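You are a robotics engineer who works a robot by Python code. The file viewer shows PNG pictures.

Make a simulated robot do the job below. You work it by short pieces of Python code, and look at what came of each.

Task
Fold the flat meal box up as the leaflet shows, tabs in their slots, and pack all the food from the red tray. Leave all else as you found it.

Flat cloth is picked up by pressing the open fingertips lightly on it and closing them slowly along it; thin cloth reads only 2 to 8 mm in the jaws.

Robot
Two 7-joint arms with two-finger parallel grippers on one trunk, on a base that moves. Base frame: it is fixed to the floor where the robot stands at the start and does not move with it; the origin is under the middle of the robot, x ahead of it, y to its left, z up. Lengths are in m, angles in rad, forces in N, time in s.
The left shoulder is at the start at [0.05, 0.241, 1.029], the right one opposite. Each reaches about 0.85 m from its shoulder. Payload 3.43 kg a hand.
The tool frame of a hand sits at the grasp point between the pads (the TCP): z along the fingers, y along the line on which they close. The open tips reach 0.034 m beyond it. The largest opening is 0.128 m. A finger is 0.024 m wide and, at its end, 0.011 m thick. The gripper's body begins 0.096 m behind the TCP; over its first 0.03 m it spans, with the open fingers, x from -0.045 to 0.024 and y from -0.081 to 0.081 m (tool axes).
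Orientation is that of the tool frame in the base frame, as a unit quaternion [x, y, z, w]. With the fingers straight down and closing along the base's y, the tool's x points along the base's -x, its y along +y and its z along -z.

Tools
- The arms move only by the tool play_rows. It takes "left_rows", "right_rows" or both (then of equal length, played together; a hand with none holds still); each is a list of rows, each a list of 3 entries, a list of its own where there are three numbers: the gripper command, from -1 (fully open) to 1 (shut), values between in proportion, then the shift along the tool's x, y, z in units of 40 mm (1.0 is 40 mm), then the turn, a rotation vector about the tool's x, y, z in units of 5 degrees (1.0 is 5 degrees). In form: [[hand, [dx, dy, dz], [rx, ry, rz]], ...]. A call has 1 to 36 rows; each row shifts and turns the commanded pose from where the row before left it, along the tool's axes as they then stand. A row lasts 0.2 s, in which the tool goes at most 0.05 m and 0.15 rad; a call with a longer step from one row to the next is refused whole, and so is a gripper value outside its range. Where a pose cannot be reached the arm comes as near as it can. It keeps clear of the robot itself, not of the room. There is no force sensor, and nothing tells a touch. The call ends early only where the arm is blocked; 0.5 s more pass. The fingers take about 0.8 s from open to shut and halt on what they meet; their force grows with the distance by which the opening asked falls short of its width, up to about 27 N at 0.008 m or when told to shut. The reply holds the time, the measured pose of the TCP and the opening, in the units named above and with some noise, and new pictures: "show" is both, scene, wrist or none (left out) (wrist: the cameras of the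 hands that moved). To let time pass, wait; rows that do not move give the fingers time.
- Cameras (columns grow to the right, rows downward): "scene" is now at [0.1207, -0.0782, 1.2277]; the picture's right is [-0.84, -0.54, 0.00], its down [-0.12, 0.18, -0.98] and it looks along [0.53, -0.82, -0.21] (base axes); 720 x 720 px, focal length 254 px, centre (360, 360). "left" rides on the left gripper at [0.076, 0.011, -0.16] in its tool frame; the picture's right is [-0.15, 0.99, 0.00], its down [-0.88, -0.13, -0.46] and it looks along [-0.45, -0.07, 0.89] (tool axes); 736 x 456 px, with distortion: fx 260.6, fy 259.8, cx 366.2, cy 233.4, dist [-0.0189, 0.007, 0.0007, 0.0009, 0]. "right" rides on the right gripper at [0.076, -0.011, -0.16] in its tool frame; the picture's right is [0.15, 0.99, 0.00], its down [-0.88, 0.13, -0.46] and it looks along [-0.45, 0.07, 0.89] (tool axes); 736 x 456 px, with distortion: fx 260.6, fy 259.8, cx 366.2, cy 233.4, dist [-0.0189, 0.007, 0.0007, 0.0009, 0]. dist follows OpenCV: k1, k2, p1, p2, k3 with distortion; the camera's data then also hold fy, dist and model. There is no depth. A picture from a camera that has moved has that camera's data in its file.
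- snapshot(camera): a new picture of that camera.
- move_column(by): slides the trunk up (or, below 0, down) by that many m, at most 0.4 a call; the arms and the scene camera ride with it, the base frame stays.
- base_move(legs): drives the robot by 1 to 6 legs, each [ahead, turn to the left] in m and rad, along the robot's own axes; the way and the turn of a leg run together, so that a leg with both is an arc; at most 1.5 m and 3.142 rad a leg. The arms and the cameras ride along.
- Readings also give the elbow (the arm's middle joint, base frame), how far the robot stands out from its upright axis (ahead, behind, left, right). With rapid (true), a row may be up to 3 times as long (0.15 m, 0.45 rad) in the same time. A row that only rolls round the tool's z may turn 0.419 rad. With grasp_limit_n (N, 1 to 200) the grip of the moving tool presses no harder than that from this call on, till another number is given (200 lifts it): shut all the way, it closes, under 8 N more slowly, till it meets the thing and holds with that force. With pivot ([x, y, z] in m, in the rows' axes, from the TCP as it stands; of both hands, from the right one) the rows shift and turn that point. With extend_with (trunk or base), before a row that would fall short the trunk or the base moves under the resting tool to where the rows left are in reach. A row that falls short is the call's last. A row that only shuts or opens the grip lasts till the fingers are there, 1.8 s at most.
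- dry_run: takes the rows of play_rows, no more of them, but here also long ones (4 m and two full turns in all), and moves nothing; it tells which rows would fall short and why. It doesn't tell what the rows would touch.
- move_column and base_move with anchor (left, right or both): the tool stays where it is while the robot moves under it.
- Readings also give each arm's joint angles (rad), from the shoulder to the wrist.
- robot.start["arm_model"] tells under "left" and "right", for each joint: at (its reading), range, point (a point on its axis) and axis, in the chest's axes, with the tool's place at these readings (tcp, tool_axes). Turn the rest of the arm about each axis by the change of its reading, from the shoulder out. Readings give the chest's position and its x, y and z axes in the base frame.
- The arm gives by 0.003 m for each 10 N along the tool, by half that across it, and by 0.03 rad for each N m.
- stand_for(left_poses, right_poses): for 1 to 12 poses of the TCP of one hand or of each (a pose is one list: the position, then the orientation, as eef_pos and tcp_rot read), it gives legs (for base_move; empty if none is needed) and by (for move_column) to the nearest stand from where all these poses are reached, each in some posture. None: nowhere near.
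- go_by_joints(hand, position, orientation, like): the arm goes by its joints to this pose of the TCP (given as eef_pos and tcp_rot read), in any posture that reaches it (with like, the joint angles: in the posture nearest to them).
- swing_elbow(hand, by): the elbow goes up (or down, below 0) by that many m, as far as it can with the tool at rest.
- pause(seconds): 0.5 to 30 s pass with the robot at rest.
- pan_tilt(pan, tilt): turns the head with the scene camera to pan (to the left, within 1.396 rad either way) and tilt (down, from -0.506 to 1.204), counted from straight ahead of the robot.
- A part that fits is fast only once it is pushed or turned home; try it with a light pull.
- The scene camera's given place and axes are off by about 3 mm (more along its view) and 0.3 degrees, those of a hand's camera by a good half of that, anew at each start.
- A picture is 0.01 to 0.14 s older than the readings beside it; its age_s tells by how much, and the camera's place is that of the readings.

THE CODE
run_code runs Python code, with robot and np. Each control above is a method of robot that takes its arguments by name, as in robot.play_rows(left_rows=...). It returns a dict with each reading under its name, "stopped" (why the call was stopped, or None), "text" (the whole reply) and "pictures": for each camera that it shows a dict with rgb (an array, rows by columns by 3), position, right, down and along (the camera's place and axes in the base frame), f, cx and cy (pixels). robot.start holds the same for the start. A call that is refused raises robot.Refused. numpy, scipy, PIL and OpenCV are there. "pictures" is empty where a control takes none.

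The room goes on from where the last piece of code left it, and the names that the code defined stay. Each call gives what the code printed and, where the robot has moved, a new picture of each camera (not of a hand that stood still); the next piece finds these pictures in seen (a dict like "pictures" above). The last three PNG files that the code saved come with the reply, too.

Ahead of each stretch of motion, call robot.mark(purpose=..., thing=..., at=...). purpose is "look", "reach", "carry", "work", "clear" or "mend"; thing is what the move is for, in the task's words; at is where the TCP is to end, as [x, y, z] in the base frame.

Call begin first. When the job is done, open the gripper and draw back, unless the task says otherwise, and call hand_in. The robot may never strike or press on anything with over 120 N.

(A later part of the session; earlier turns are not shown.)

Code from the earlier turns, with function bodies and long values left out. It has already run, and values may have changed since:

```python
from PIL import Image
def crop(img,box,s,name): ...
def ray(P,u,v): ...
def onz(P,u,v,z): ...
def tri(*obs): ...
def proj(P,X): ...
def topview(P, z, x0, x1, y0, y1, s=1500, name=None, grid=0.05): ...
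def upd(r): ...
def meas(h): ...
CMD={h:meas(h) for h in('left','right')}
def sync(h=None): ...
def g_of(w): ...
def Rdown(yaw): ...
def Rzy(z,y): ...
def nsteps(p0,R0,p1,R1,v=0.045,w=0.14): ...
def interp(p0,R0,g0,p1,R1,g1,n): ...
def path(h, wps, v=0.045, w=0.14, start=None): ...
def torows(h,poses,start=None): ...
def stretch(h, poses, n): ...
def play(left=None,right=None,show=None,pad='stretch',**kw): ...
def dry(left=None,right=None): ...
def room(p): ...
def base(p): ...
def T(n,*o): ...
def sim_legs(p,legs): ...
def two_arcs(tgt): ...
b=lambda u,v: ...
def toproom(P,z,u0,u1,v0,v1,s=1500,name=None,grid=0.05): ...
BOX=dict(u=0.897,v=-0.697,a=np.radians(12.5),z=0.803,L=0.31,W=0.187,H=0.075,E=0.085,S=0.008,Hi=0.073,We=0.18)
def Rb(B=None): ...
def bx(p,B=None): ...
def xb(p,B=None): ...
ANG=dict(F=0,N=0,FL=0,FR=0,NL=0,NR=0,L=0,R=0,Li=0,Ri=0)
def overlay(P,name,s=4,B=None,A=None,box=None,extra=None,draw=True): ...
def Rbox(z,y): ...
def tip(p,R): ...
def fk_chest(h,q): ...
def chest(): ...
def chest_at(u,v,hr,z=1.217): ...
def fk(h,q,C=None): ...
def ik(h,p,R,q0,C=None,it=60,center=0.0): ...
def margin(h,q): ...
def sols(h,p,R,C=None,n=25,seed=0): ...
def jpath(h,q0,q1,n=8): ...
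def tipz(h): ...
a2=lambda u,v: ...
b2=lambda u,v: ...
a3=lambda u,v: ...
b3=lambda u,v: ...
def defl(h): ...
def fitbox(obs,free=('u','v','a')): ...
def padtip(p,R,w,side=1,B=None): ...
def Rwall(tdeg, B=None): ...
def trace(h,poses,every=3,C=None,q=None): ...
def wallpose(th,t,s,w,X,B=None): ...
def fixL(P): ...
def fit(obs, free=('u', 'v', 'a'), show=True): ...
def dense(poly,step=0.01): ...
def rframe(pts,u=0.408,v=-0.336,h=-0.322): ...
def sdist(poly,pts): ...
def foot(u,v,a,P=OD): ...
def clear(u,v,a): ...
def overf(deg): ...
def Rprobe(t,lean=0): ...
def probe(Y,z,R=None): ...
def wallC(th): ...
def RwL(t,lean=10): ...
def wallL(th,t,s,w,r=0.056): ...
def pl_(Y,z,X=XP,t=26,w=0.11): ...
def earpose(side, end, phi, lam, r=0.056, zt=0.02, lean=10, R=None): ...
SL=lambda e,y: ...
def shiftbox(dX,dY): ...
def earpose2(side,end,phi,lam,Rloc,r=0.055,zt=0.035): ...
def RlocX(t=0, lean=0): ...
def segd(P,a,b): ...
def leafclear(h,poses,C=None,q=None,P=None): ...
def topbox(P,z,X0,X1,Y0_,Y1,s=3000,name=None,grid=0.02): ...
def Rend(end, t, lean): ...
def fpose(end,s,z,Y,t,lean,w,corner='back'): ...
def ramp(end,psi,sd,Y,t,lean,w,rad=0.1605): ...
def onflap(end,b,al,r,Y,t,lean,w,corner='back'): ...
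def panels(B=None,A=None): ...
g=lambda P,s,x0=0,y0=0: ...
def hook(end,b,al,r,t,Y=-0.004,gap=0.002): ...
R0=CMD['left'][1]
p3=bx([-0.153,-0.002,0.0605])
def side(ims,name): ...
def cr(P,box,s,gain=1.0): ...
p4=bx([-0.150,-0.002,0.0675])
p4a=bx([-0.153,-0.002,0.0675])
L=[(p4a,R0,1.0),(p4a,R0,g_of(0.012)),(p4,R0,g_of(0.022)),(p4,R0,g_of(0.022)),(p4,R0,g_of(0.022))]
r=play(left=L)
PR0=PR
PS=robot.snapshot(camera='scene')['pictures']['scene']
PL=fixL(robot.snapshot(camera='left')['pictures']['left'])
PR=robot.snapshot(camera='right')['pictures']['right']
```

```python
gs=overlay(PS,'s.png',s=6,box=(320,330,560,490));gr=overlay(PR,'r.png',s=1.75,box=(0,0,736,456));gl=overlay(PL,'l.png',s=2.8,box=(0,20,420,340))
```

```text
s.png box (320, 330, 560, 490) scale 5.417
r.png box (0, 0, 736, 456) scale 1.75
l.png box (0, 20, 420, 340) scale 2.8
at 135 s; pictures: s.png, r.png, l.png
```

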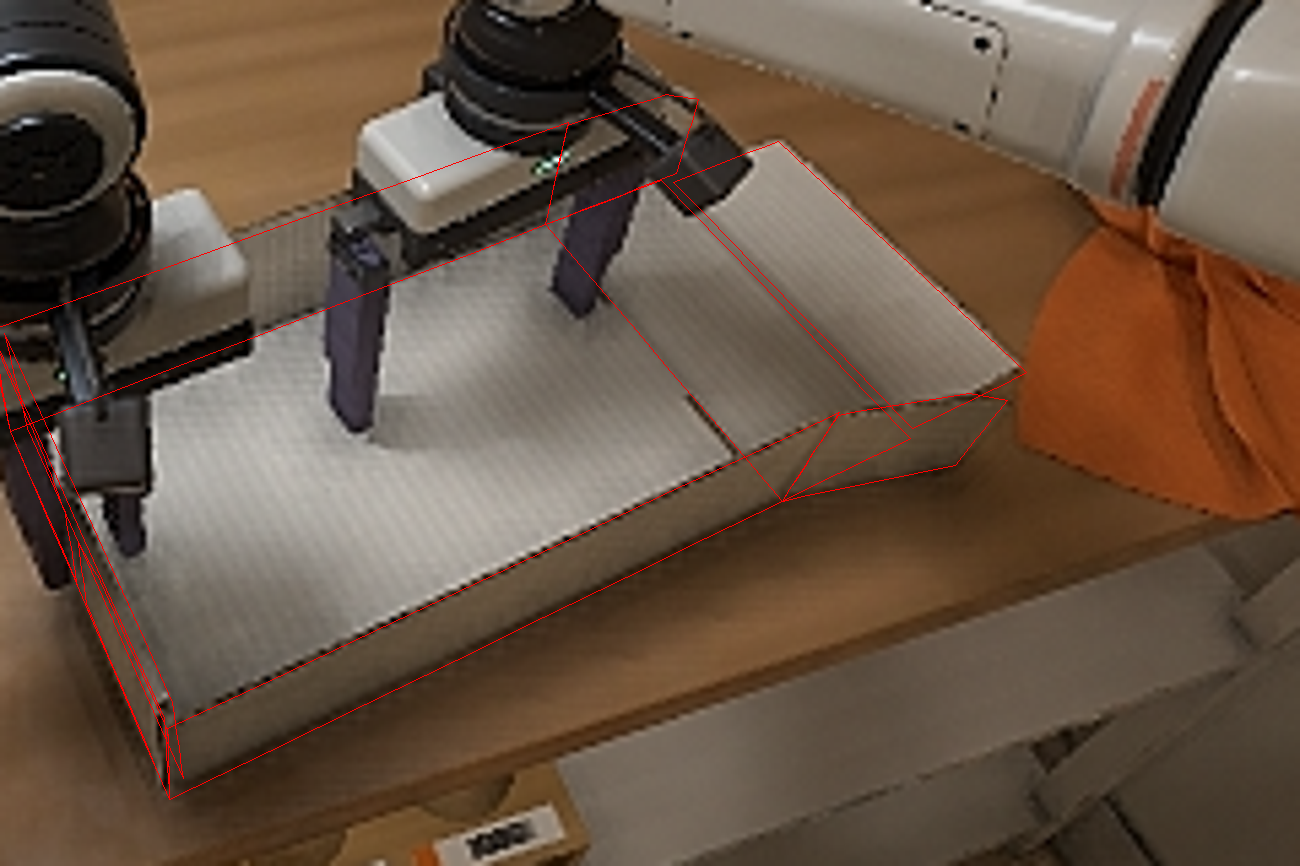

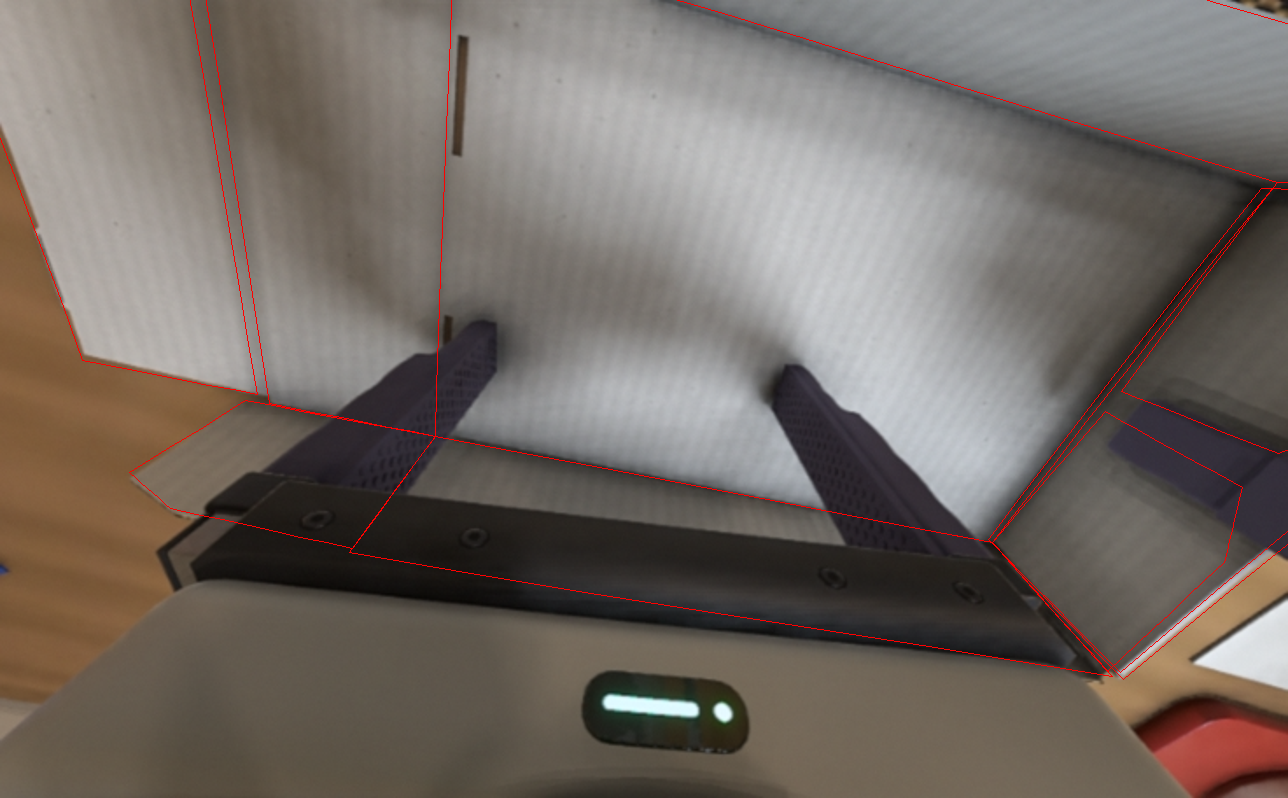

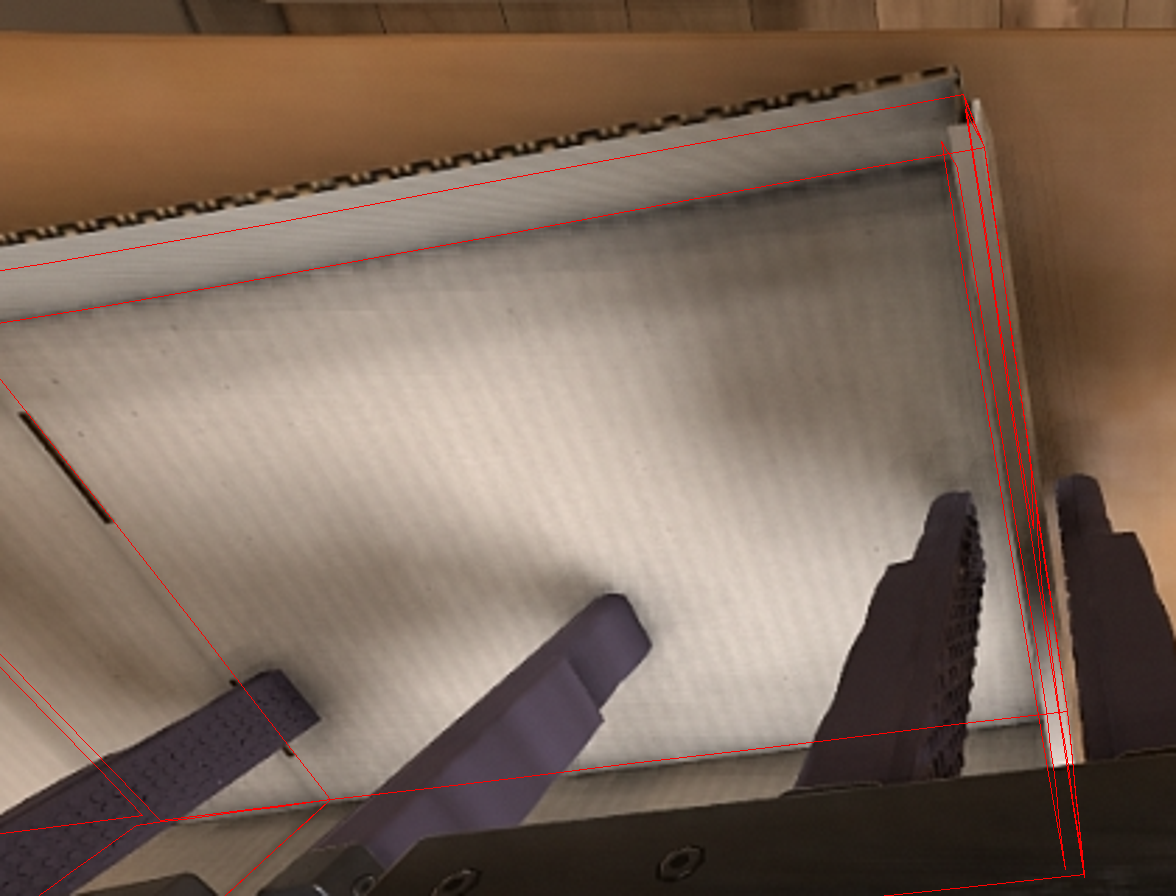

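```python
ANG['N']=85;ANG['F']=86
B0=dict(BOX);B1=dict(BOX,u=0.82,v=-0.505,a=np.radians(-25))
def withbox(B,fn):
    old=dict(BOX);BOX.update(B)
    try: return fn()
    finally: BOX.update(old)
def lerpB(Ba,Bb,tu,tv,ta): return dict(Ba,u=Ba['u']+(Bb['u']-Ba['u'])*tu,v=Ba['v']+(Bb['v']-Ba['v'])*tv,a=Ba['a']+(Bb['a']-Ba['a'])*ta)
def pinchL(B,z=0.068,X=-0.1532,Y=-0.002): return (bx([X,Y,z],B),Rb(B)*RlocX(0),1.0)
print(np.degrees((pinchL(B0)[1]*R0.inv()).as_rotvec()))
# slide path defined by the pinch point: first straight away from the rag, then turn
pA=pinchL(B0);pB=pinchL(B1)
def Bfrom(p,a):
    r_=room(p);return dict(B0,a=a,u=r_[0]+0.1532*np.sin(a)+0.002*np.cos(a),v=r_[1]-0.1532*np.cos(a)+0.002*np.sin(a))
print(Bfrom(pA[0],B0['a']),room(pA[0]),room(pB[0]))
ra,rb=room(pA[0]),room(pB[0]);SLIDE=[]
n=12
for i in range(1,n+1):
    t=i/n;sv=1-(1-t)**2.2;su=t;ta=np.clip((t-0.15)/0.85,0,1);ta=ta*ta*(3-2*ta)*0.6+ta*0.4
    p=base([ra[0]+(rb[0]-ra[0])*su,ra[1]+(rb[1]-ra[1])*sv,ra[2]+0.001]);a=B0['a']+(B1['a']-B0['a'])*ta;B=Bfrom(p,a)
    SLIDE.append((p,Rb(B)*RlocX(0),1.0));print(i,round(np.degrees(a),1),room(bx([0.3155,-0.0905,0],B))[:2].round(3),room(bx([0.3155,0.0905,0],B))[:2].round(3))
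trace('left',SLIDE,4);leafclear('left',SLIDE)
def earsweep(side,Rl,lam,p0=-14,p1=140,n=10,zt=0.042): return [earpose2(side,1,p,lam,Rl,zt=zt) for p in np.linspace(p0,p1,n)]
def test():
    F=earsweep(1,RlocX(0,0),86);N=earsweep(-1,RlocX(0,8),85,p0=-27)
    q=trace('right',F,3);q=trace('right',N,3,q=q)
    Rr=[ramp(1,ps,0.012,-0.015,22,0,0.058) for ps in(0,10,25)]+[onflap(1,b,al,0.05,-0.01,t,0,0.058) for b,al,t in((45,10,22),(70,20,22),(85,24,22),(86,60,10),(86,90,0))]
    q=trace('right',Rr,1,q=q)
withbox(B1,test)
```

```text
[0. 0. 0.]
{'u': np.float64(0.856285835708349), 'v': np.float64(-0.5755774902240471), 'a': np.float64(0.11908017785349935), 'z': 0.8015, 'L': 0.309, 'W': 0.187, 'H': 0.076, 'E': 0.09, 'S': 0.008, 'Hi': 0.076, 'We': 0.18} [ 0.8361 -0.4237  0.8695] [ 0.8829 -0.3653  0.8695]
1 6.8 [ 0.808 -0.889] [ 0.988 -0.868]
2 6.6 [ 0.81 -0.88] [ 0.989 -0.86 ]
3 4.6 [ 0.797 -0.871] [ 0.978 -0.856]
4 1.8 [ 0.778 -0.86 ] [ 0.959 -0.855]
5 -1.6 [ 0.754 -0.849] [ 0.935 -0.854]
6 -5.5 [ 0.727 -0.836] [ 0.907 -0.853]
7 -9.5 [ 0.699 -0.822] [ 0.877 -0.851]
8 -13.5 [ 0.672 -0.806] [ 0.848 -0.848]
9 -17.3 [ 0.648 -0.789] [ 0.82  -0.843]
10 -20.6 [ 0.627 -0.774] [ 0.797 -0.838]
11 -23.2 [ 0.613 -0.761] [ 0.779 -0.833]
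12 -25.0 [ 0.605 -0.753] [ 0.769 -0.829]
0 [ 1.39  0.41 -1.71  1.68  1.38 -1.39  1.75] 0.0 (0.62, 6) elb [ 0.84 -0.12  1.17] wr [ 0.84 -0.41  1.11]
4 [ 1.4   0.5  -1.72  1.72  1.39 -1.37  1.54] 0.0001 (0.64, 6) elb [ 0.84 -0.09  1.17] wr [ 0.86 -0.38  1.11]
8 [ 1.42  0.54 -1.73  1.7   1.4  -1.35  1.21] 0.0001 (0.65, 6) elb [ 0.83 -0.08  1.17] wr [ 0.87 -0.37  1.11]
11 [ 1.42  0.55 -1.73  1.67  1.42 -1.35  1.04] 0.0 (0.66, 6) elb [ 0.83 -0.08  1.18] wr [ 0.88 -0.37  1.11]
clear upper,fore,wrist,body,cam,fingers [0.084 0.053 0.096 0.052 0.116 0.123] at rows [ 0 11 11  8 11 11]
0 [ 1.31  0.64 -1.5   1.31  1.39 -1.44  0.78] 0.0 (0.57, 6) elb [ 0.56 -0.83  1.16] wr [ 0.85 -0.74  1.11]
3 [ 1.29  0.77 -1.51  1.56  1.37 -1.44  0.91] 0.0 (0.57, 6) elb [ 0.53 -0.85  1.16] wr [ 0.8  -0.73  1.11]
6 [ 1.28  0.75 -1.52  1.7   1.34 -1.46  1.08] 0.0 (0.55, 6) elb [ 0.54 -0.84  1.15] wr [ 0.79 -0.68  1.11]
9 [ 1.29  0.6  -1.52  1.61  1.34 -1.47  1.14] 0.0 (0.53, 6) elb [ 0.57 -0.82  1.15] wr [ 0.81 -0.64  1.11]
0 [ 1.18  0.99 -1.57  2.29  1.33 -1.49  1.41] 0.0 (0.23, 4) elb [ 0.46 -0.88  1.15] wr [ 0.64 -0.64  1.11]
3 [ 1.21  1.   -1.54  2.12  1.39 -1.48  1.23] 0.0 (0.39, 4) elb [ 0.46 -0.88  1.16] wr [ 0.68 -0.67  1.11]
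6 [ 1.24  0.84 -1.53  1.93  1.43 -1.51  1.2 ] 0.0 (0.5, 6) elb [ 0.51 -0.86  1.15] wr [ 0.73 -0.66  1.11]
9 [ 1.25  0.68 -1.53  1.88  1.42 -1.52  1.31] 0.0 (0.48, 6) elb [ 0.55 -0.83  1.14] wr [ 0.75 -0.61  1.11]
0 [ 0.96  1.34 -1.49  1.64  1.81 -0.94  0.22] 0.0 (0.87, 4) elb [ 0.35 -0.89  1.17] wr [ 0.62 -0.91  1.02]
1 [ 1.    1.38 -1.46  1.7   1.81 -1.    0.26] 0.0 (0.81, 4) elb [ 0.35 -0.89  1.18] wr [ 0.62 -0.9   1.05]
2 [ 1.07  1.42 -1.43  1.79  1.8  -1.08  0.35] 0.0 (0.73, 4) elb [ 0.34 -0.89  1.19] wr [ 0.62 -0.89  1.09]
3 [ 1.15  1.36 -1.38  1.9   1.74 -1.17  0.57] 0.0001 (0.61, 4) elb [ 0.36 -0.89  1.19] wr [ 0.65 -0.85  1.13]
4 [ 1.22  1.25 -1.35  1.99  1.69 -1.23  0.79] 0.0001 (0.53, 4) elb [ 0.39 -0.89  1.18] wr [ 0.67 -0.79  1.16]
5 [ 1.23  1.16 -1.36  2.01  1.64 -1.23  0.9 ] 0.0 (0.51, 4) elb [ 0.42 -0.89  1.18] wr [ 0.69 -0.76  1.16]
6 [ 1.31  0.94 -1.43  2.    1.48 -1.41  1.16] 0.0 (0.52, 4) elb [ 0.49 -0.87  1.17] wr [ 0.72 -0.69  1.17]
7 [ 1.34  0.77 -1.5   1.94  1.39 -1.54  1.28] 0.0001 (0.46, 6) elb [ 0.53 -0.85  1.17] wr [ 0.75 -0.64  1.16]
at 135 s; pictures: none, as the robot has not moved
```

```python
pl=pinchL(B0,z=0.0668)
Lp=[(pl[0],pl[1],g_of(0.008)),(pl[0],pl[1],1.0),(pl[0],pl[1],1.0),(pl[0],pl[1],1.0)]+SLIDE
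pe=pinchL(B1,z=0.063);Lp+=[pe]
F=withbox(B1,lambda:earsweep(1,RlocX(0,0),86))
pr,Rr_=CMD['right'];up=pr+[0,0,0.108];tgt=F[0][0]+[0,0,0.06]
Rp=path('right',[(pr+[0,0,0.012],None,-1.0),(up,None,0.0,0.035)])
rest=len(Lp)-len(Rp);Rp+=interp(up,Rr_,0.0,tgt,F[0][1],1.0,rest)
print(len(Lp),len(Rp),xb(tgt,B1));dry(Lp,Rp)
robot.mark(purpose='carry',thing='meal box, slid so that its right flap overhangs the edge',at=list(map(float,pe[0])))
r=play(left=Lp,right=Rp)
BOX.update(B1)
def snaps():
    global PS,PL,PR
    PS=robot.snapshot(camera='scene')['pictures']['scene'];PL=fixL(robot.snapshot(camera='left')['pictures']['left']);PR=robot.snapshot(camera='right')['pictures']['right']
snaps()
gs=overlay(PS,'s.png',s=6,box=(260,330,600,540));gr=overlay(PR,'r.png',s=1.75,box=(0,0,736,456));gl=overlay(PL,'l.png',s=1.75,box=(0,0,736,456))
```

```text
17 17 [0.2043 0.1277 0.136 ]
left every row is in reach
right every row is in reach
left at [ 0.836  -0.4642  0.8687] err [0.8 0.  4.2] mm [ 0.2 -0.2  0.2] deg w 0.0062 q [1.412, 0.539, -1.726, 1.66, 1.407, -1.351, 1.038]
right at [ 0.7593 -0.8374  0.9374] err [ 0.9 -0.7 -0.1] mm [ 0.4 -0.3 -0.1] deg w 0.0 q [1.412, 0.674, -1.466, 1.36, 1.452, -1.545, 0.799]
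s.png box (260, 330, 600, 540) scale 3.824
r.png box (0, 0, 736, 456) scale 1.75
l.png box (0, 0, 736, 456) scale 1.75
at 139 s; pictures: scene, right, left, s.png, r.png, l.png
```

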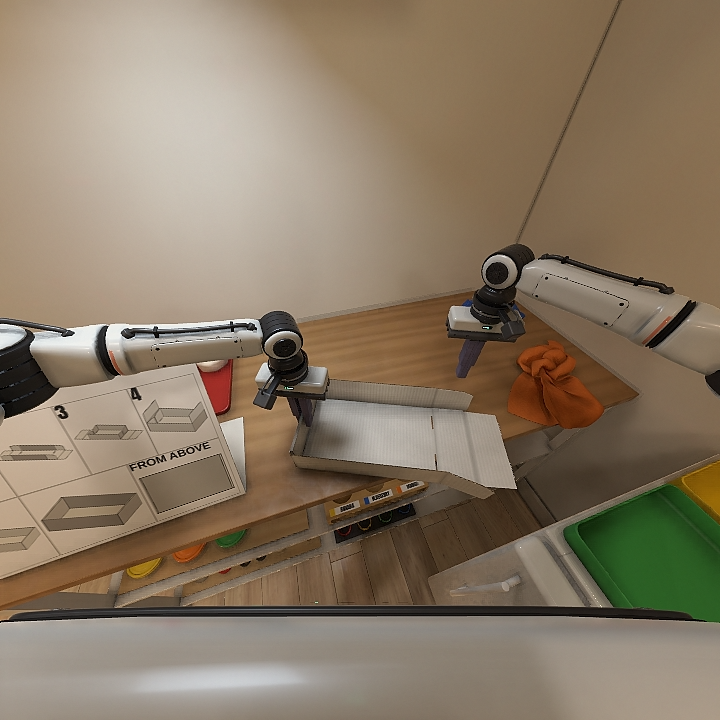

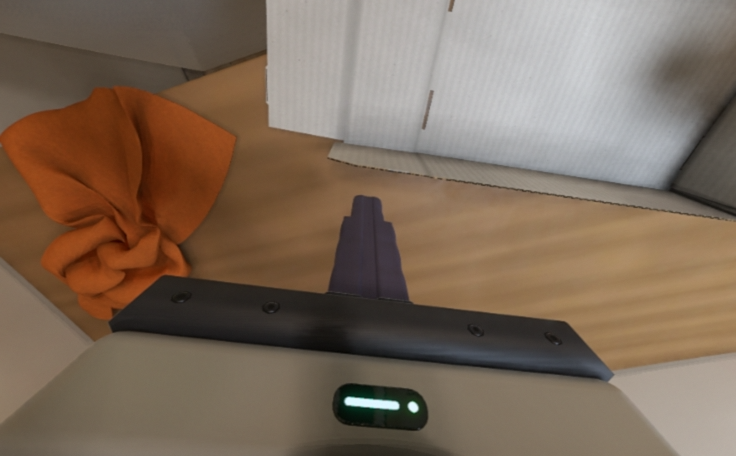

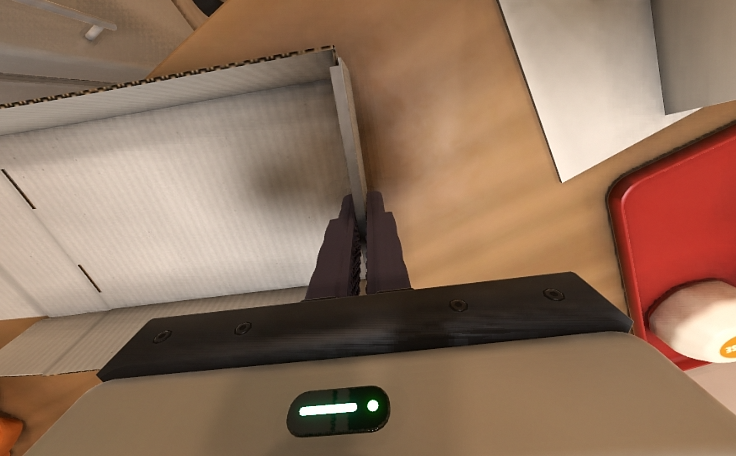

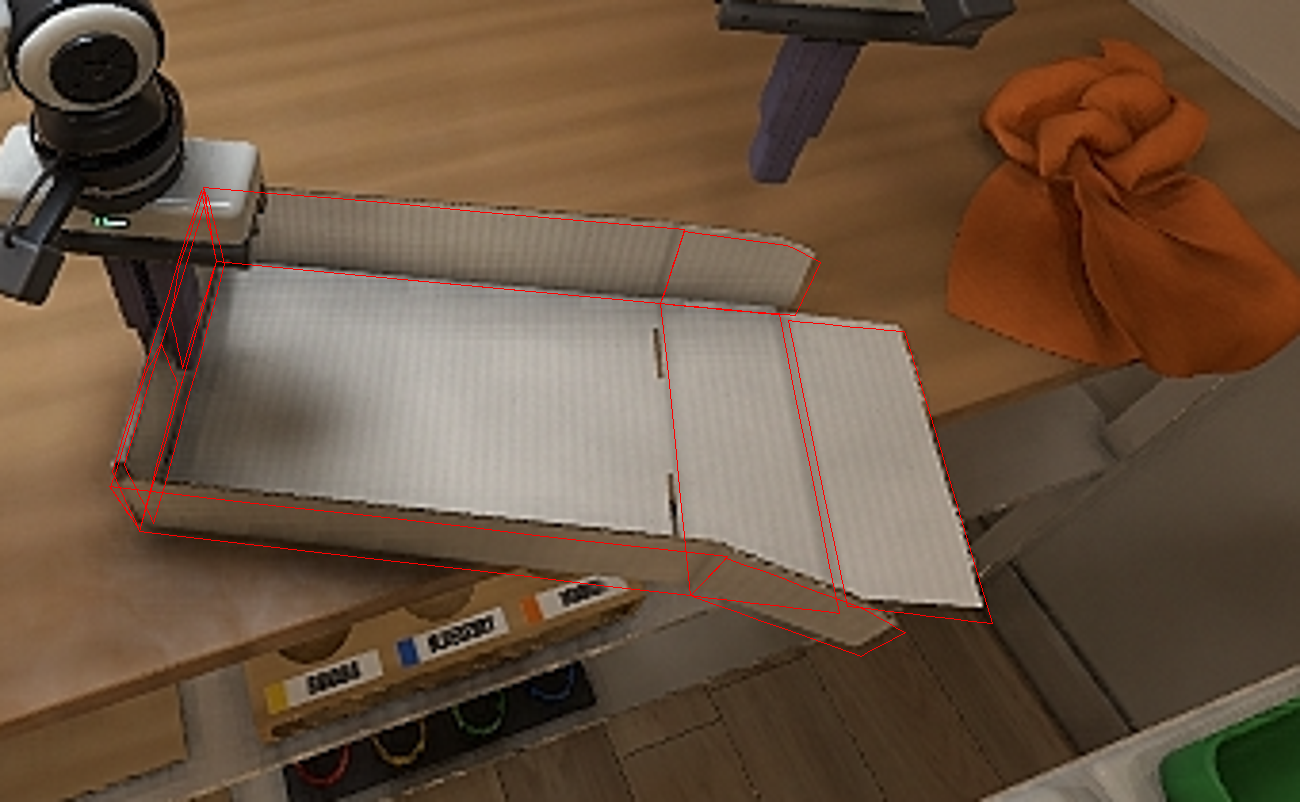

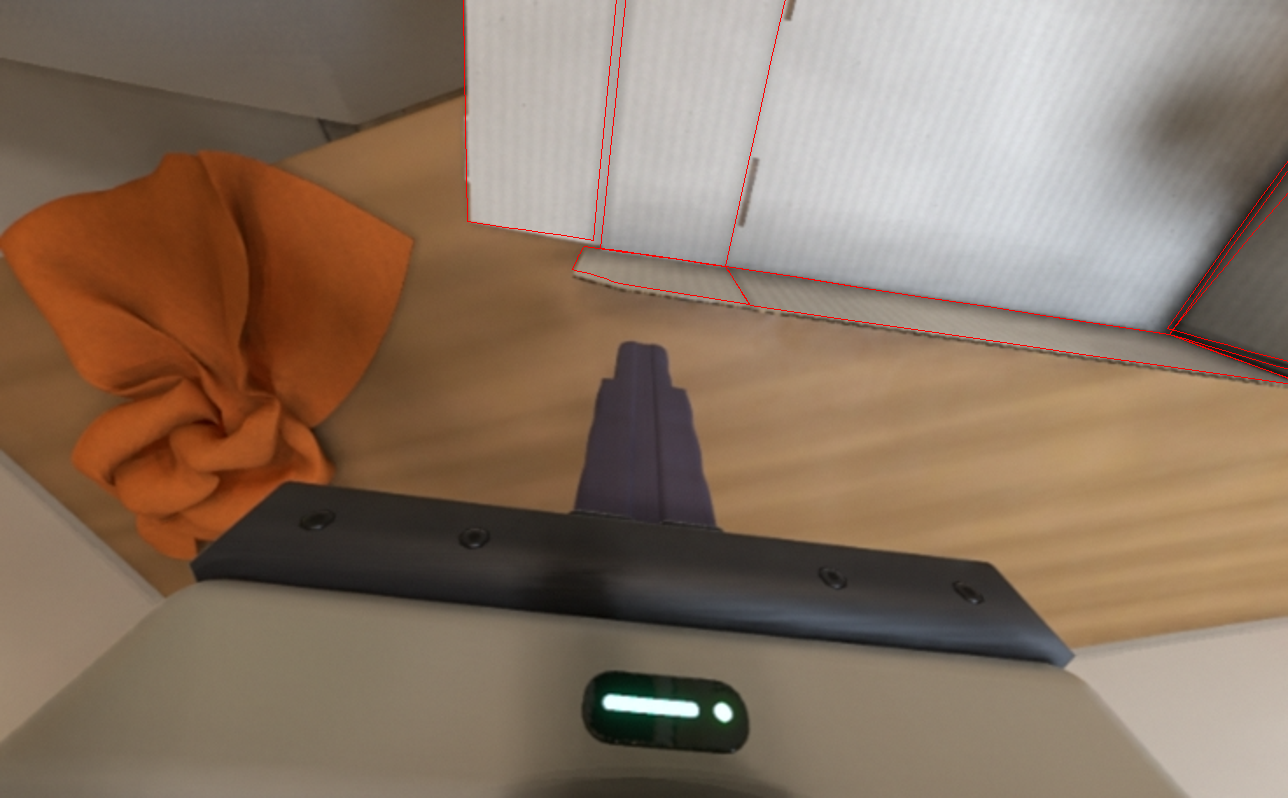

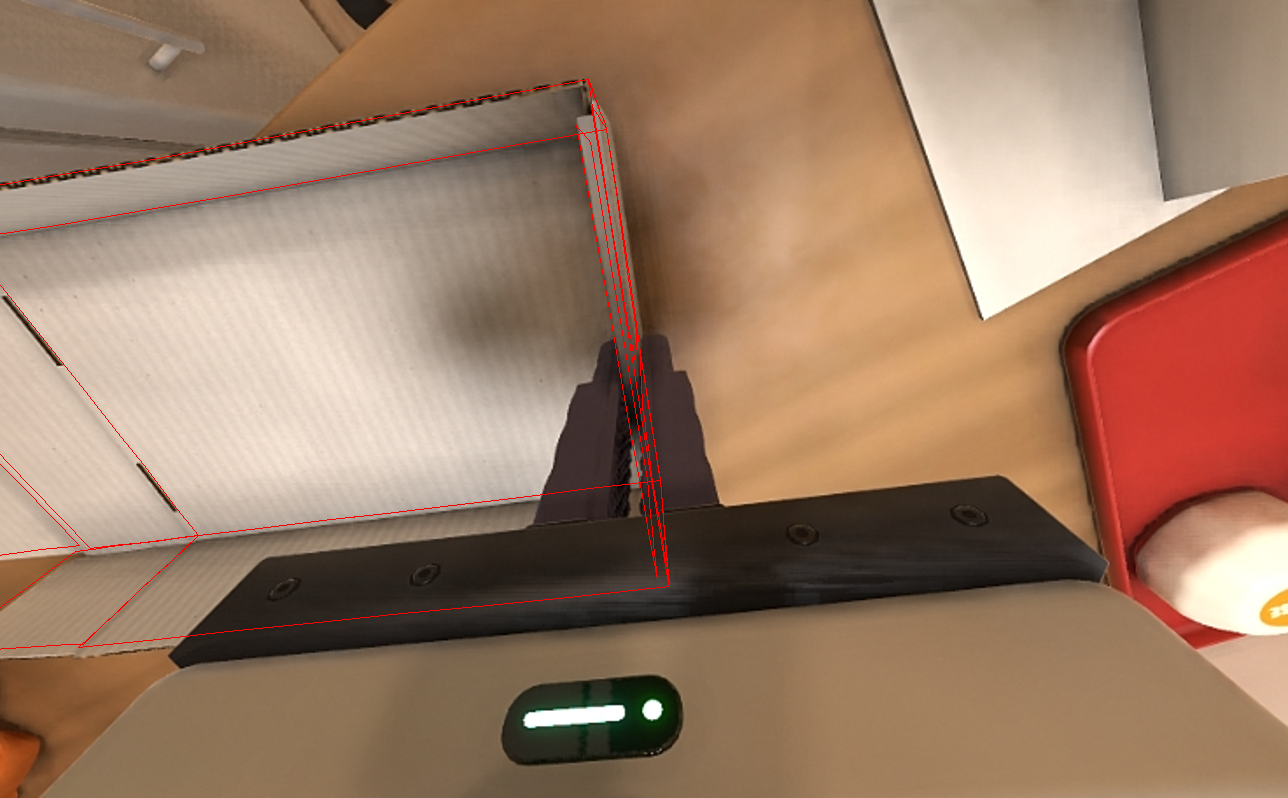

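```python
ANG['N']=86;ANG['F']=85
F=earsweep(1,RlocX(0,0),86,p0=-12,p1=142,n=9)
RN=RlocX(0,6)
N=earsweep(-1,RN,86,p0=-24,p1=142,n=9)
Z=np.array([0,0,1.])
P1=path('right',[(F[0][0],F[0][1],1.0,0.03)])+F[1:]
P1+=path('right',[(F[-1][0]+0.045*Z,None,1.0,0.025),(F[-1][0]*0.7+N[0][0]*0.3+0.06*Z,None,1.0),(N[0][0]+0.052*Z,N[0][1],1.0),(N[0][0],None,1.0,0.03)],start=P1[-1])+N[1:]
pre=fpose(1,0.1605+0.012,0.05,-0.02,22,0,0.058)
mid=(tip([0.2,-0.035,0.10],Rb()*Rend(1,8,0)),Rb()*Rend(1,8,0),0.6)
P1+=path('right',[(N[-1][0]+0.05*Z,None,1.0,0.025),mid,pre],start=P1[-1])
for p,R,g_ in P1: print(xb(p+R.apply([0,0,0.034])),round(g_,2))
dry(right=P1[:36]);print(len(P1))
```

```text
[0.2047 0.127  0.082 ] 1.0
[0.205  0.1264 0.062 ] 1.0
[0.2054 0.1257 0.042 ] 1.0
[0.2115 0.1069 0.042 ] 1.0
[0.2122 0.0898 0.042 ] 1.0
[0.2064 0.0717 0.042 ] 1.0
[0.1982 0.0579 0.042 ] 1.0
[0.1797 0.0457 0.042 ] 1.0
[0.1616 0.0403 0.042 ] 1.0
[0.143  0.0408 0.042 ] 1.0
[0.122  0.0513 0.042 ] 1.0
[0.122  0.0513 0.0645] 1.0
[0.122  0.0513 0.087 ] 1.0
[0.1333 0.0232 0.0945] 1.0
[ 0.1446 -0.0049  0.1019] 1.0
[ 0.1578 -0.0385  0.0999] 1.0
[ 0.171  -0.0722  0.0979] 1.0
[ 0.1842 -0.1058  0.096 ] 1.0
[ 0.1974 -0.1395  0.094 ] 1.0
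[ 0.1974 -0.1395  0.068 ] 1.0
[ 0.1974 -0.1395  0.042 ] 1.0
[ 0.209  -0.1195  0.042 ] 1.0
[ 0.2131 -0.1012  0.042 ] 1.0
[ 0.2104 -0.0814  0.042 ] 1.0
[ 0.2034 -0.065   0.042 ] 1.0
[ 0.1849 -0.0497  0.042 ] 1.0
[ 0.1639 -0.0426  0.042 ] 1.0
[ 0.1435 -0.0428  0.042 ] 1.0
[ 0.1227 -0.052   0.042 ] 1.0
[ 0.1227 -0.052   0.067 ] 1.0
[ 0.1227 -0.052   0.092 ] 1.0
[ 0.1614 -0.0435  0.0959] 0.8
[ 0.2   -0.035  0.1  ] 0.6
[ 0.2329 -0.032   0.0868] 0.5
[ 0.2658 -0.029   0.0738] 0.4
[ 0.2987 -0.026   0.0608] 0.3
[ 0.3316 -0.023   0.0479] 0.2
[ 0.3646 -0.02    0.035 ] 0.09
right every row is in reach
38
at 139 s; pictures: scene
```

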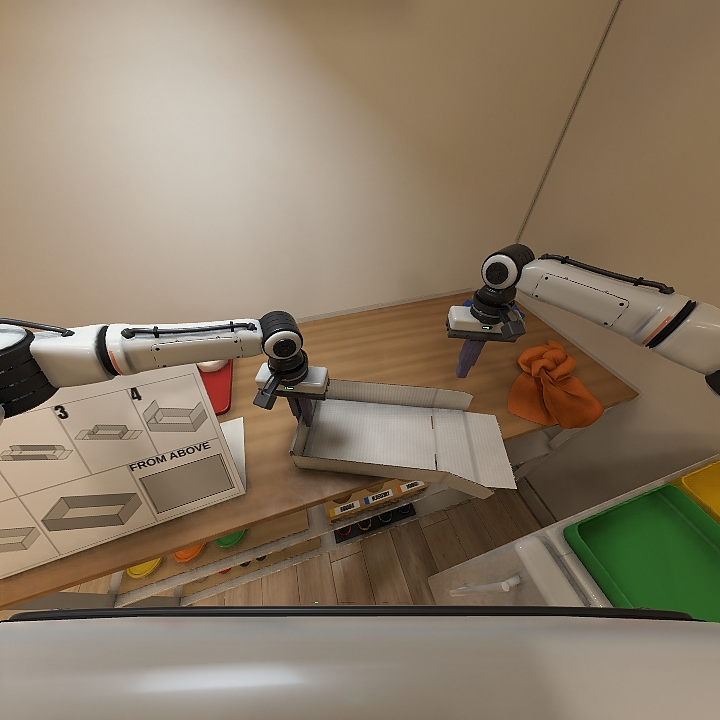

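```python
robot.mark(purpose='work',thing='right ears of the meal box',at=list(map(float,P1[30][0])))
r=play(right=P1[:31])
robot.mark(purpose='reach',thing='right end flap of the meal box',at=list(map(float,P1[-1][0])))
r=play(right=P1[31:])
snaps()
ANG['FR']=70;ANG['NR']=70
gs=overlay(PS,'s.png',s=6,box=(260,330,600,540));gr=overlay(PR,'r.png',s=1.75,box=(0,0,736,456));gl=overlay(PL,'l.png',s=2.8,box=(0,20,420,400))
```

```text
right at [ 0.6534 -0.6749  0.9284] err [2.3 0.  1.1] mm [ 0.  -0.3 -0.1] deg w 0.0 q [1.347, 0.696, -1.484, 1.957, 1.492, -1.599, 1.37]
right at [ 0.5425 -0.9063  0.8665] err [ 0.6  0.4 -1.5] mm [-0.1 -0.4  0.1] deg w 0.0577 q [1.023, 1.468, -1.4, 1.74, 1.848, -1.084, 0.234]
s.png box (260, 330, 600, 540) scale 3.824
r.png box (0, 0, 736, 456) scale 1.75
l.png box (0, 20, 420, 400) scale 2.632
at 148 s; pictures: scene, right, s.png, r.png, l.png
```

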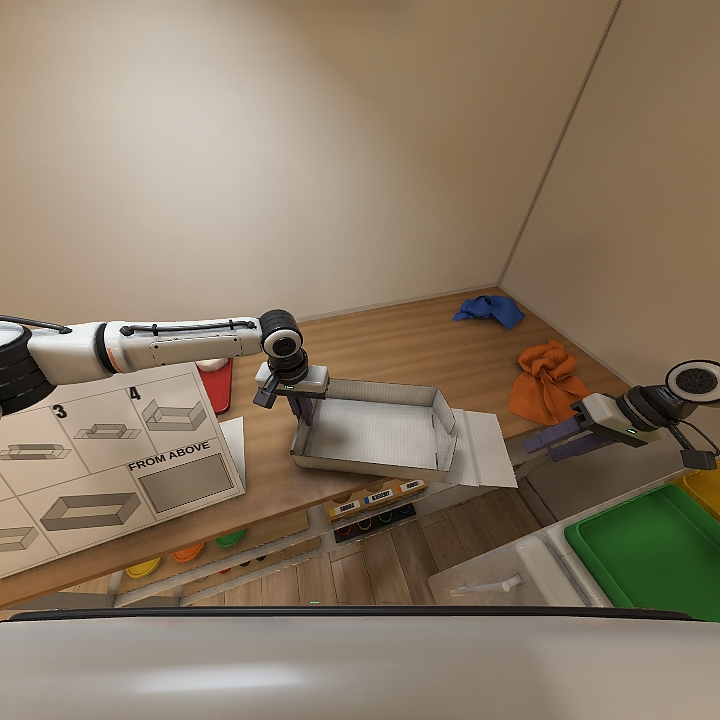

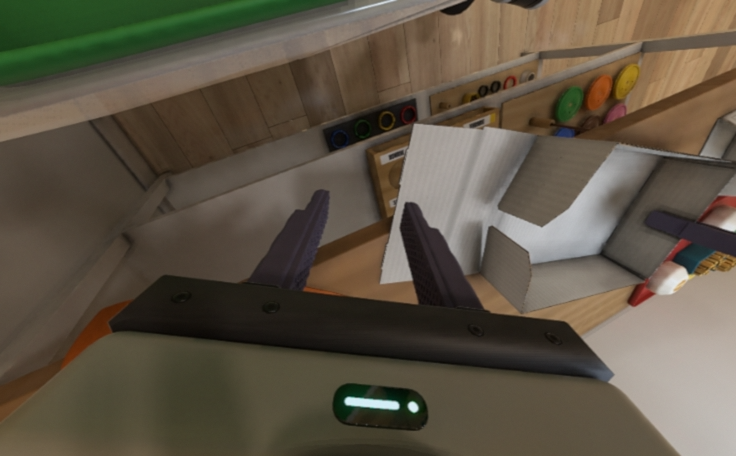

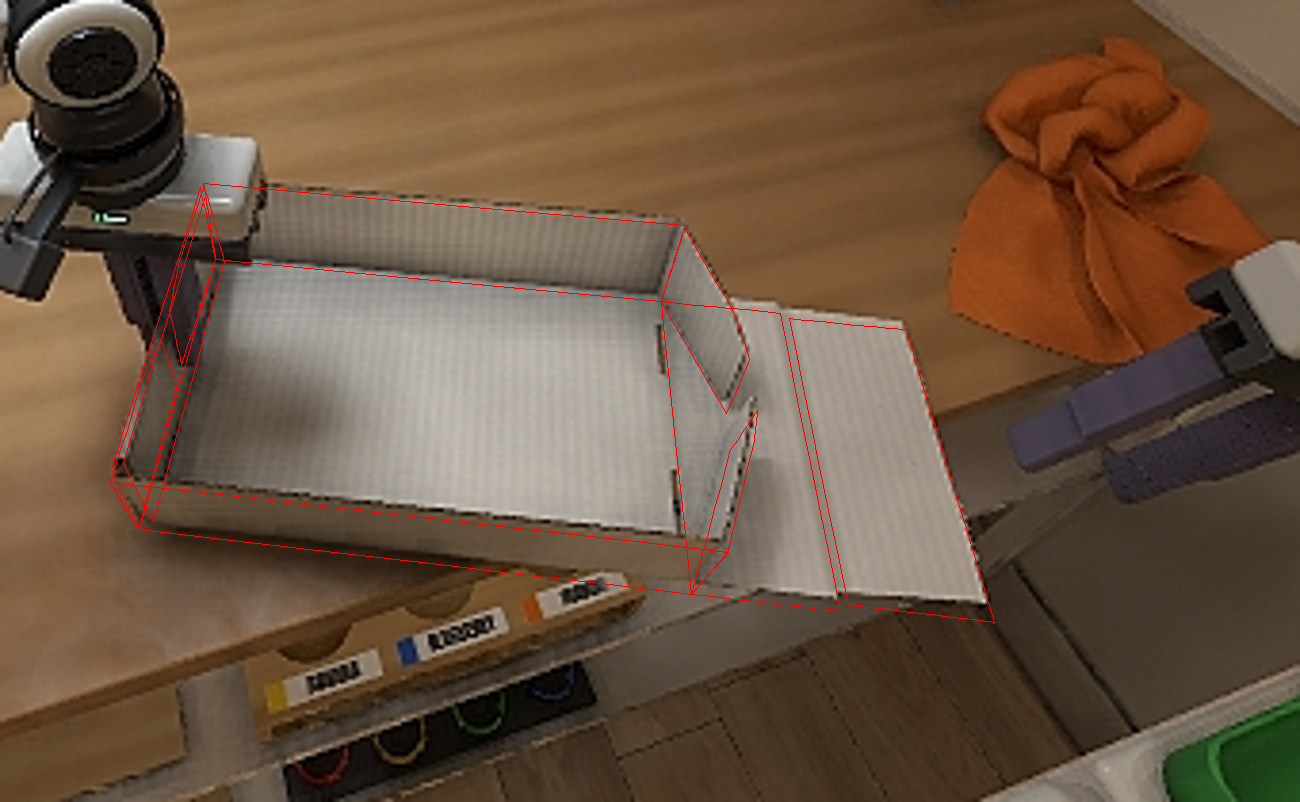

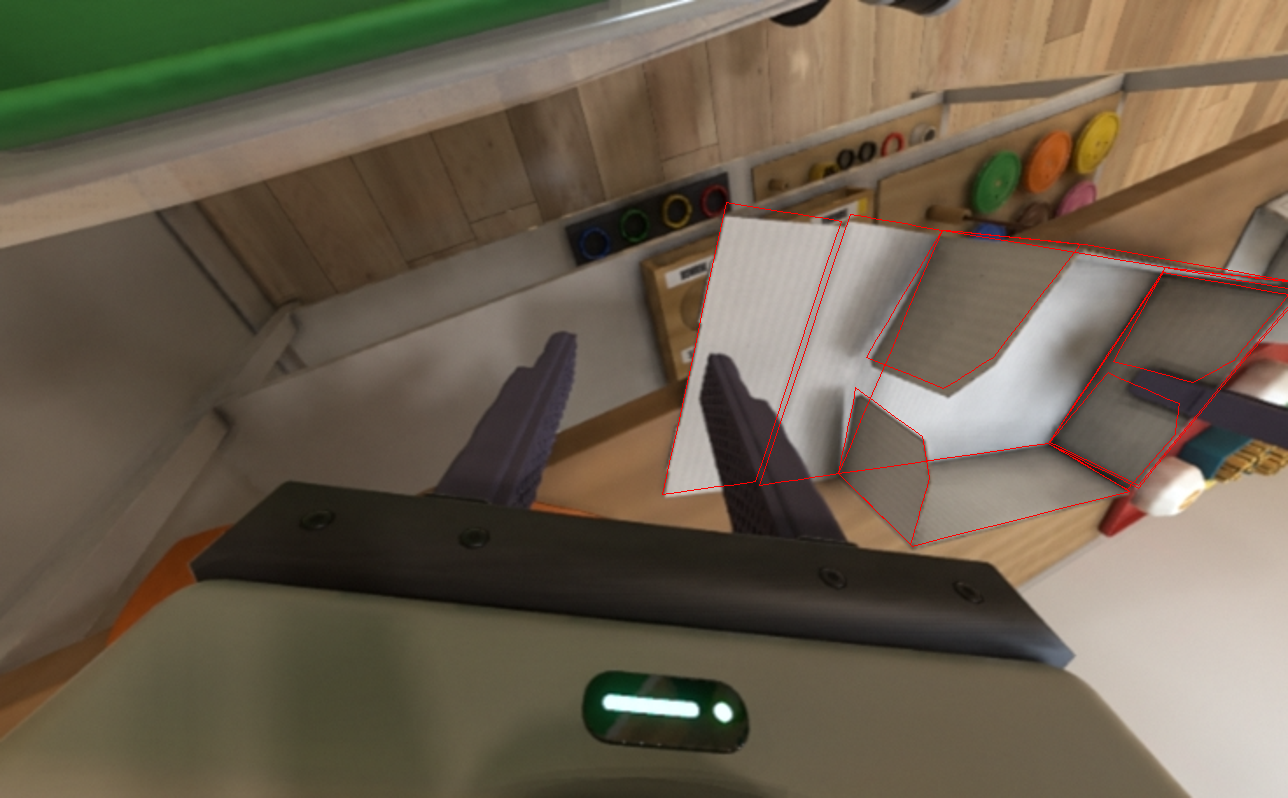

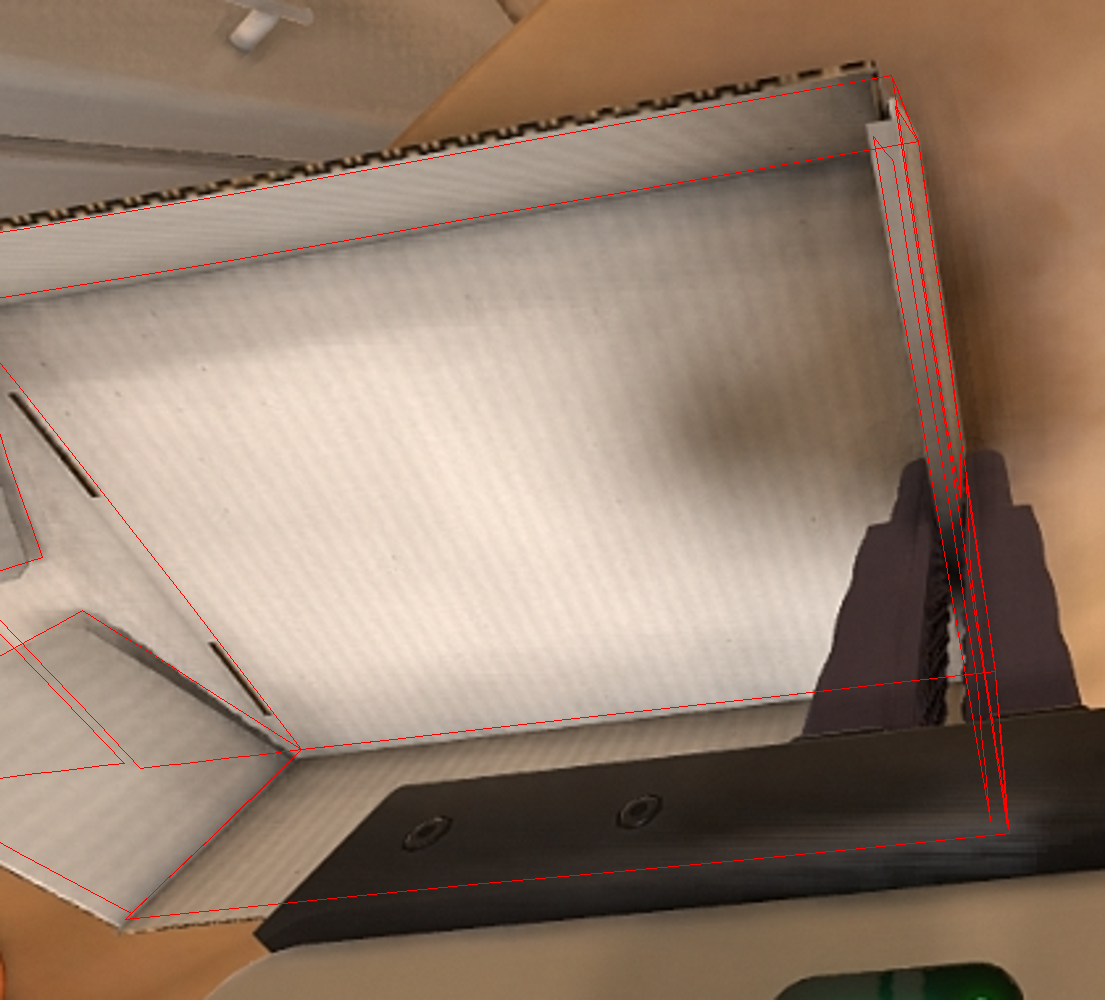

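```python
obs=[(gl(12,394),SL(1,-0.068)),(gl(96,496),SL(1,-0.031)),(gl(211,643),SL(1,0.031)),(gl(268,714),SL(1,0.068)),
(gr(722,217),('Ri',3)),(gr(664,494),('Ri',2)),(gs(986,603),('Ri',3)),(gs(903,322),('Ri',2)),(gs(661,324),SL(1,0.068)),(gs(663,374),SL(1,0.031)),(gs(675,470),SL(1,-0.031))]
fit(obs,('u','v','a'))
print('pinch in box',xb(meas('left')[0]))
def edge_u(v): return np.interp(-v,[0.28,0.6,0.8,1.0],[0.728,0.714,0.708,0.703])
def lift(b,sd,Y,t=22,w=0.058,k=0.28):
    bb=np.radians(b);c=bb*(1+k);T=0.08*np.array([np.cos(bb),np.sin(bb)])+0.0805*np.array([np.cos(c),np.sin(c)])+0.002*np.array([np.sin(c),-np.cos(c)])
    tt=np.radians(t);return fpose(1,T[0]-sd*np.sin(tt),T[1]-sd*np.cos(tt),Y,t,0,w)
Y0=-0.024
A=path('right',[fpose(1,0.1605+0.007,-0.015,Y0,22,0,0.058)+(0.025,)])
A+=[lift(0.5,0.014,Y0),lift(5,0.016,Y0),lift(12,0.018,Y0+0.002),lift(21,0.02,Y0+0.005),lift(31,0.021,Y0+0.008),lift(42,0.022,Y0+0.011),lift(53,0.022,Y0+0.014)]
A+=[onflap(1,b,al,r_,Y,t,0,0.058) for b,al,r_,Y,t in((64,18,.058,-0.008,22),(74,21,.058,-0.006,22),(82,25,.058,-0.005,22),(85,38,.057,-0.004,20),(86,53,.056,-0.004,18),(86,68,.055,-0.004,15),(86,83,.054,-0.004,12))]
for p,R,g_ in A:
    w=0.064*(1-g_);c=[room(p+R.apply([x,w/2+0.011,0.034])) for x in(-.012,.012)]
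    print(xb(p+R.apply([0,w/2+0.011,0.034])),'outer pad',xb(p+R.apply([0,-w/2,0.034])),'edge clr',round(min(edge_u(k[1])-k[0] for k in c),3))
dry(right=A)
```

```text
{'u': 0.8177, 'v': -0.5071, 'a': -0.4155} yaw deg -23.81 res [ 3.6  0.3  2.9 -0.3  1.8 -2.8  1.6 -2.9 -3.6 -2.  -2.3  4.   3.8  2.4
  0.7  0.3  0.3  2.3  1.4  2.4  1.4  2.1]
pinch in box [-0.1546  0.0041  0.0665]
[ 0.3236 -0.0251  0.0283] outer pad [ 0.3876 -0.026   0.0025] edge clr 0.033
[ 0.3231 -0.0245  0.0067] outer pad [ 0.387  -0.025  -0.0192] edge clr 0.032
[ 0.3225 -0.024  -0.015 ] outer pad [ 0.3865 -0.024  -0.0408] edge clr 0.031
[ 0.3103 -0.024  -0.0134] outer pad [ 0.3742 -0.024  -0.0392] edge clr 0.027
[ 0.3089 -0.024  -0.0009] outer pad [ 0.3729 -0.024  -0.0267] edge clr 0.026
[ 0.3047 -0.022   0.0193] outer pad [ 0.3686 -0.022  -0.0065] edge clr 0.023
[ 0.2949 -0.019   0.0447] outer pad [ 0.3589 -0.019   0.0189] edge clr 0.016
[ 0.2789 -0.016   0.0716] outer pad [ 0.3429 -0.016   0.0457] edge clr 0.008
[ 0.2554 -0.013   0.0969] outer pad [ 0.3194 -0.013   0.071 ] edge clr -0.004
[ 0.2271 -0.01    0.1173] outer pad [ 0.2911 -0.01    0.0914] edge clr -0.017
[ 0.2001 -0.008   0.1291] outer pad [ 0.2641 -0.008   0.1032] edge clr -0.029
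[ 0.174  -0.006   0.1349] outer pad [ 0.238 -0.006  0.109] edge clr -0.041
[ 0.1511 -0.005   0.1353] outer pad [ 0.2151 -0.005   0.1094] edge clr -0.051
[ 0.1326 -0.004   0.1286] outer pad [ 0.1974 -0.004   0.105 ] edge clr -0.058
[ 0.1196 -0.004   0.1181] outer pad [ 0.1853 -0.004   0.0967] edge clr -0.063
[ 0.112  -0.004   0.1057] outer pad [ 0.1787 -0.004   0.0879] edge clr -0.066
[ 0.108  -0.004   0.0921] outer pad [ 0.1754 -0.004   0.0777] edge clr -0.068
right every row is in reach
at 148 s; pictures: scene
```

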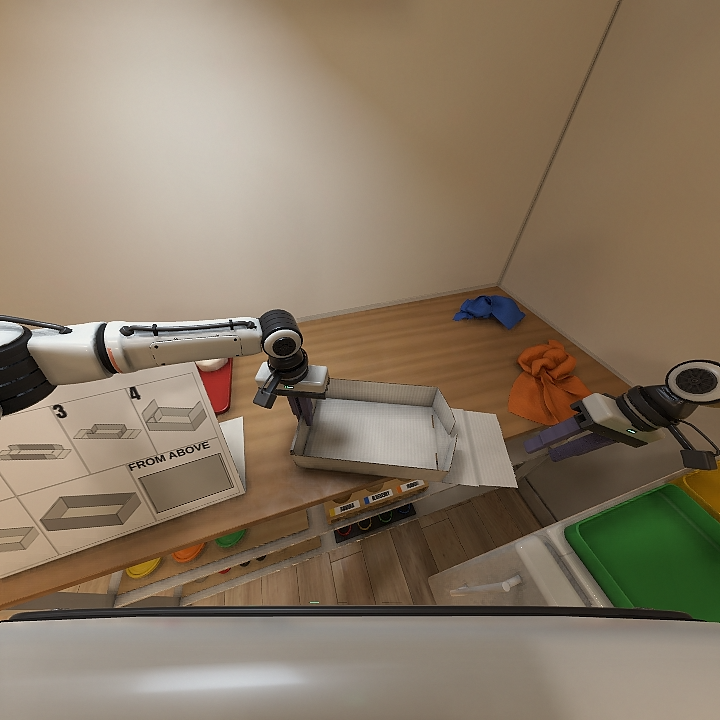

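```python
for a_,b_ in((gr(722,217),gs(986,603)),(gr(664,494),gs(903,322))):
    x,e=tri(a_,b_);print(xb(x),e)
for a_,b_ in((gl(211,643),gs(663,374)),(gl(268,714),gs(661,324)),(gl(96,496),gs(675,470))):
    x,e=tri(a_,b_);print(xb(x),e)
crop(PR,(370,100,560,310),5,'r.png')
```

```text
[ 0.3097 -0.0876 -0.0011] [0.0016, 0.0016]
[ 3.124e-01  8.820e-02 -1.000e-04] [0.0025, 0.0025]
[0.147  0.0318 0.0072] [0.0011, 0.0011]
[0.1503 0.0699 0.005 ] [0.0014, 0.0014]
[ 0.1472 -0.0309  0.0063] [0.0015, 0.0015]
at 148 s; pictures: r.png
```

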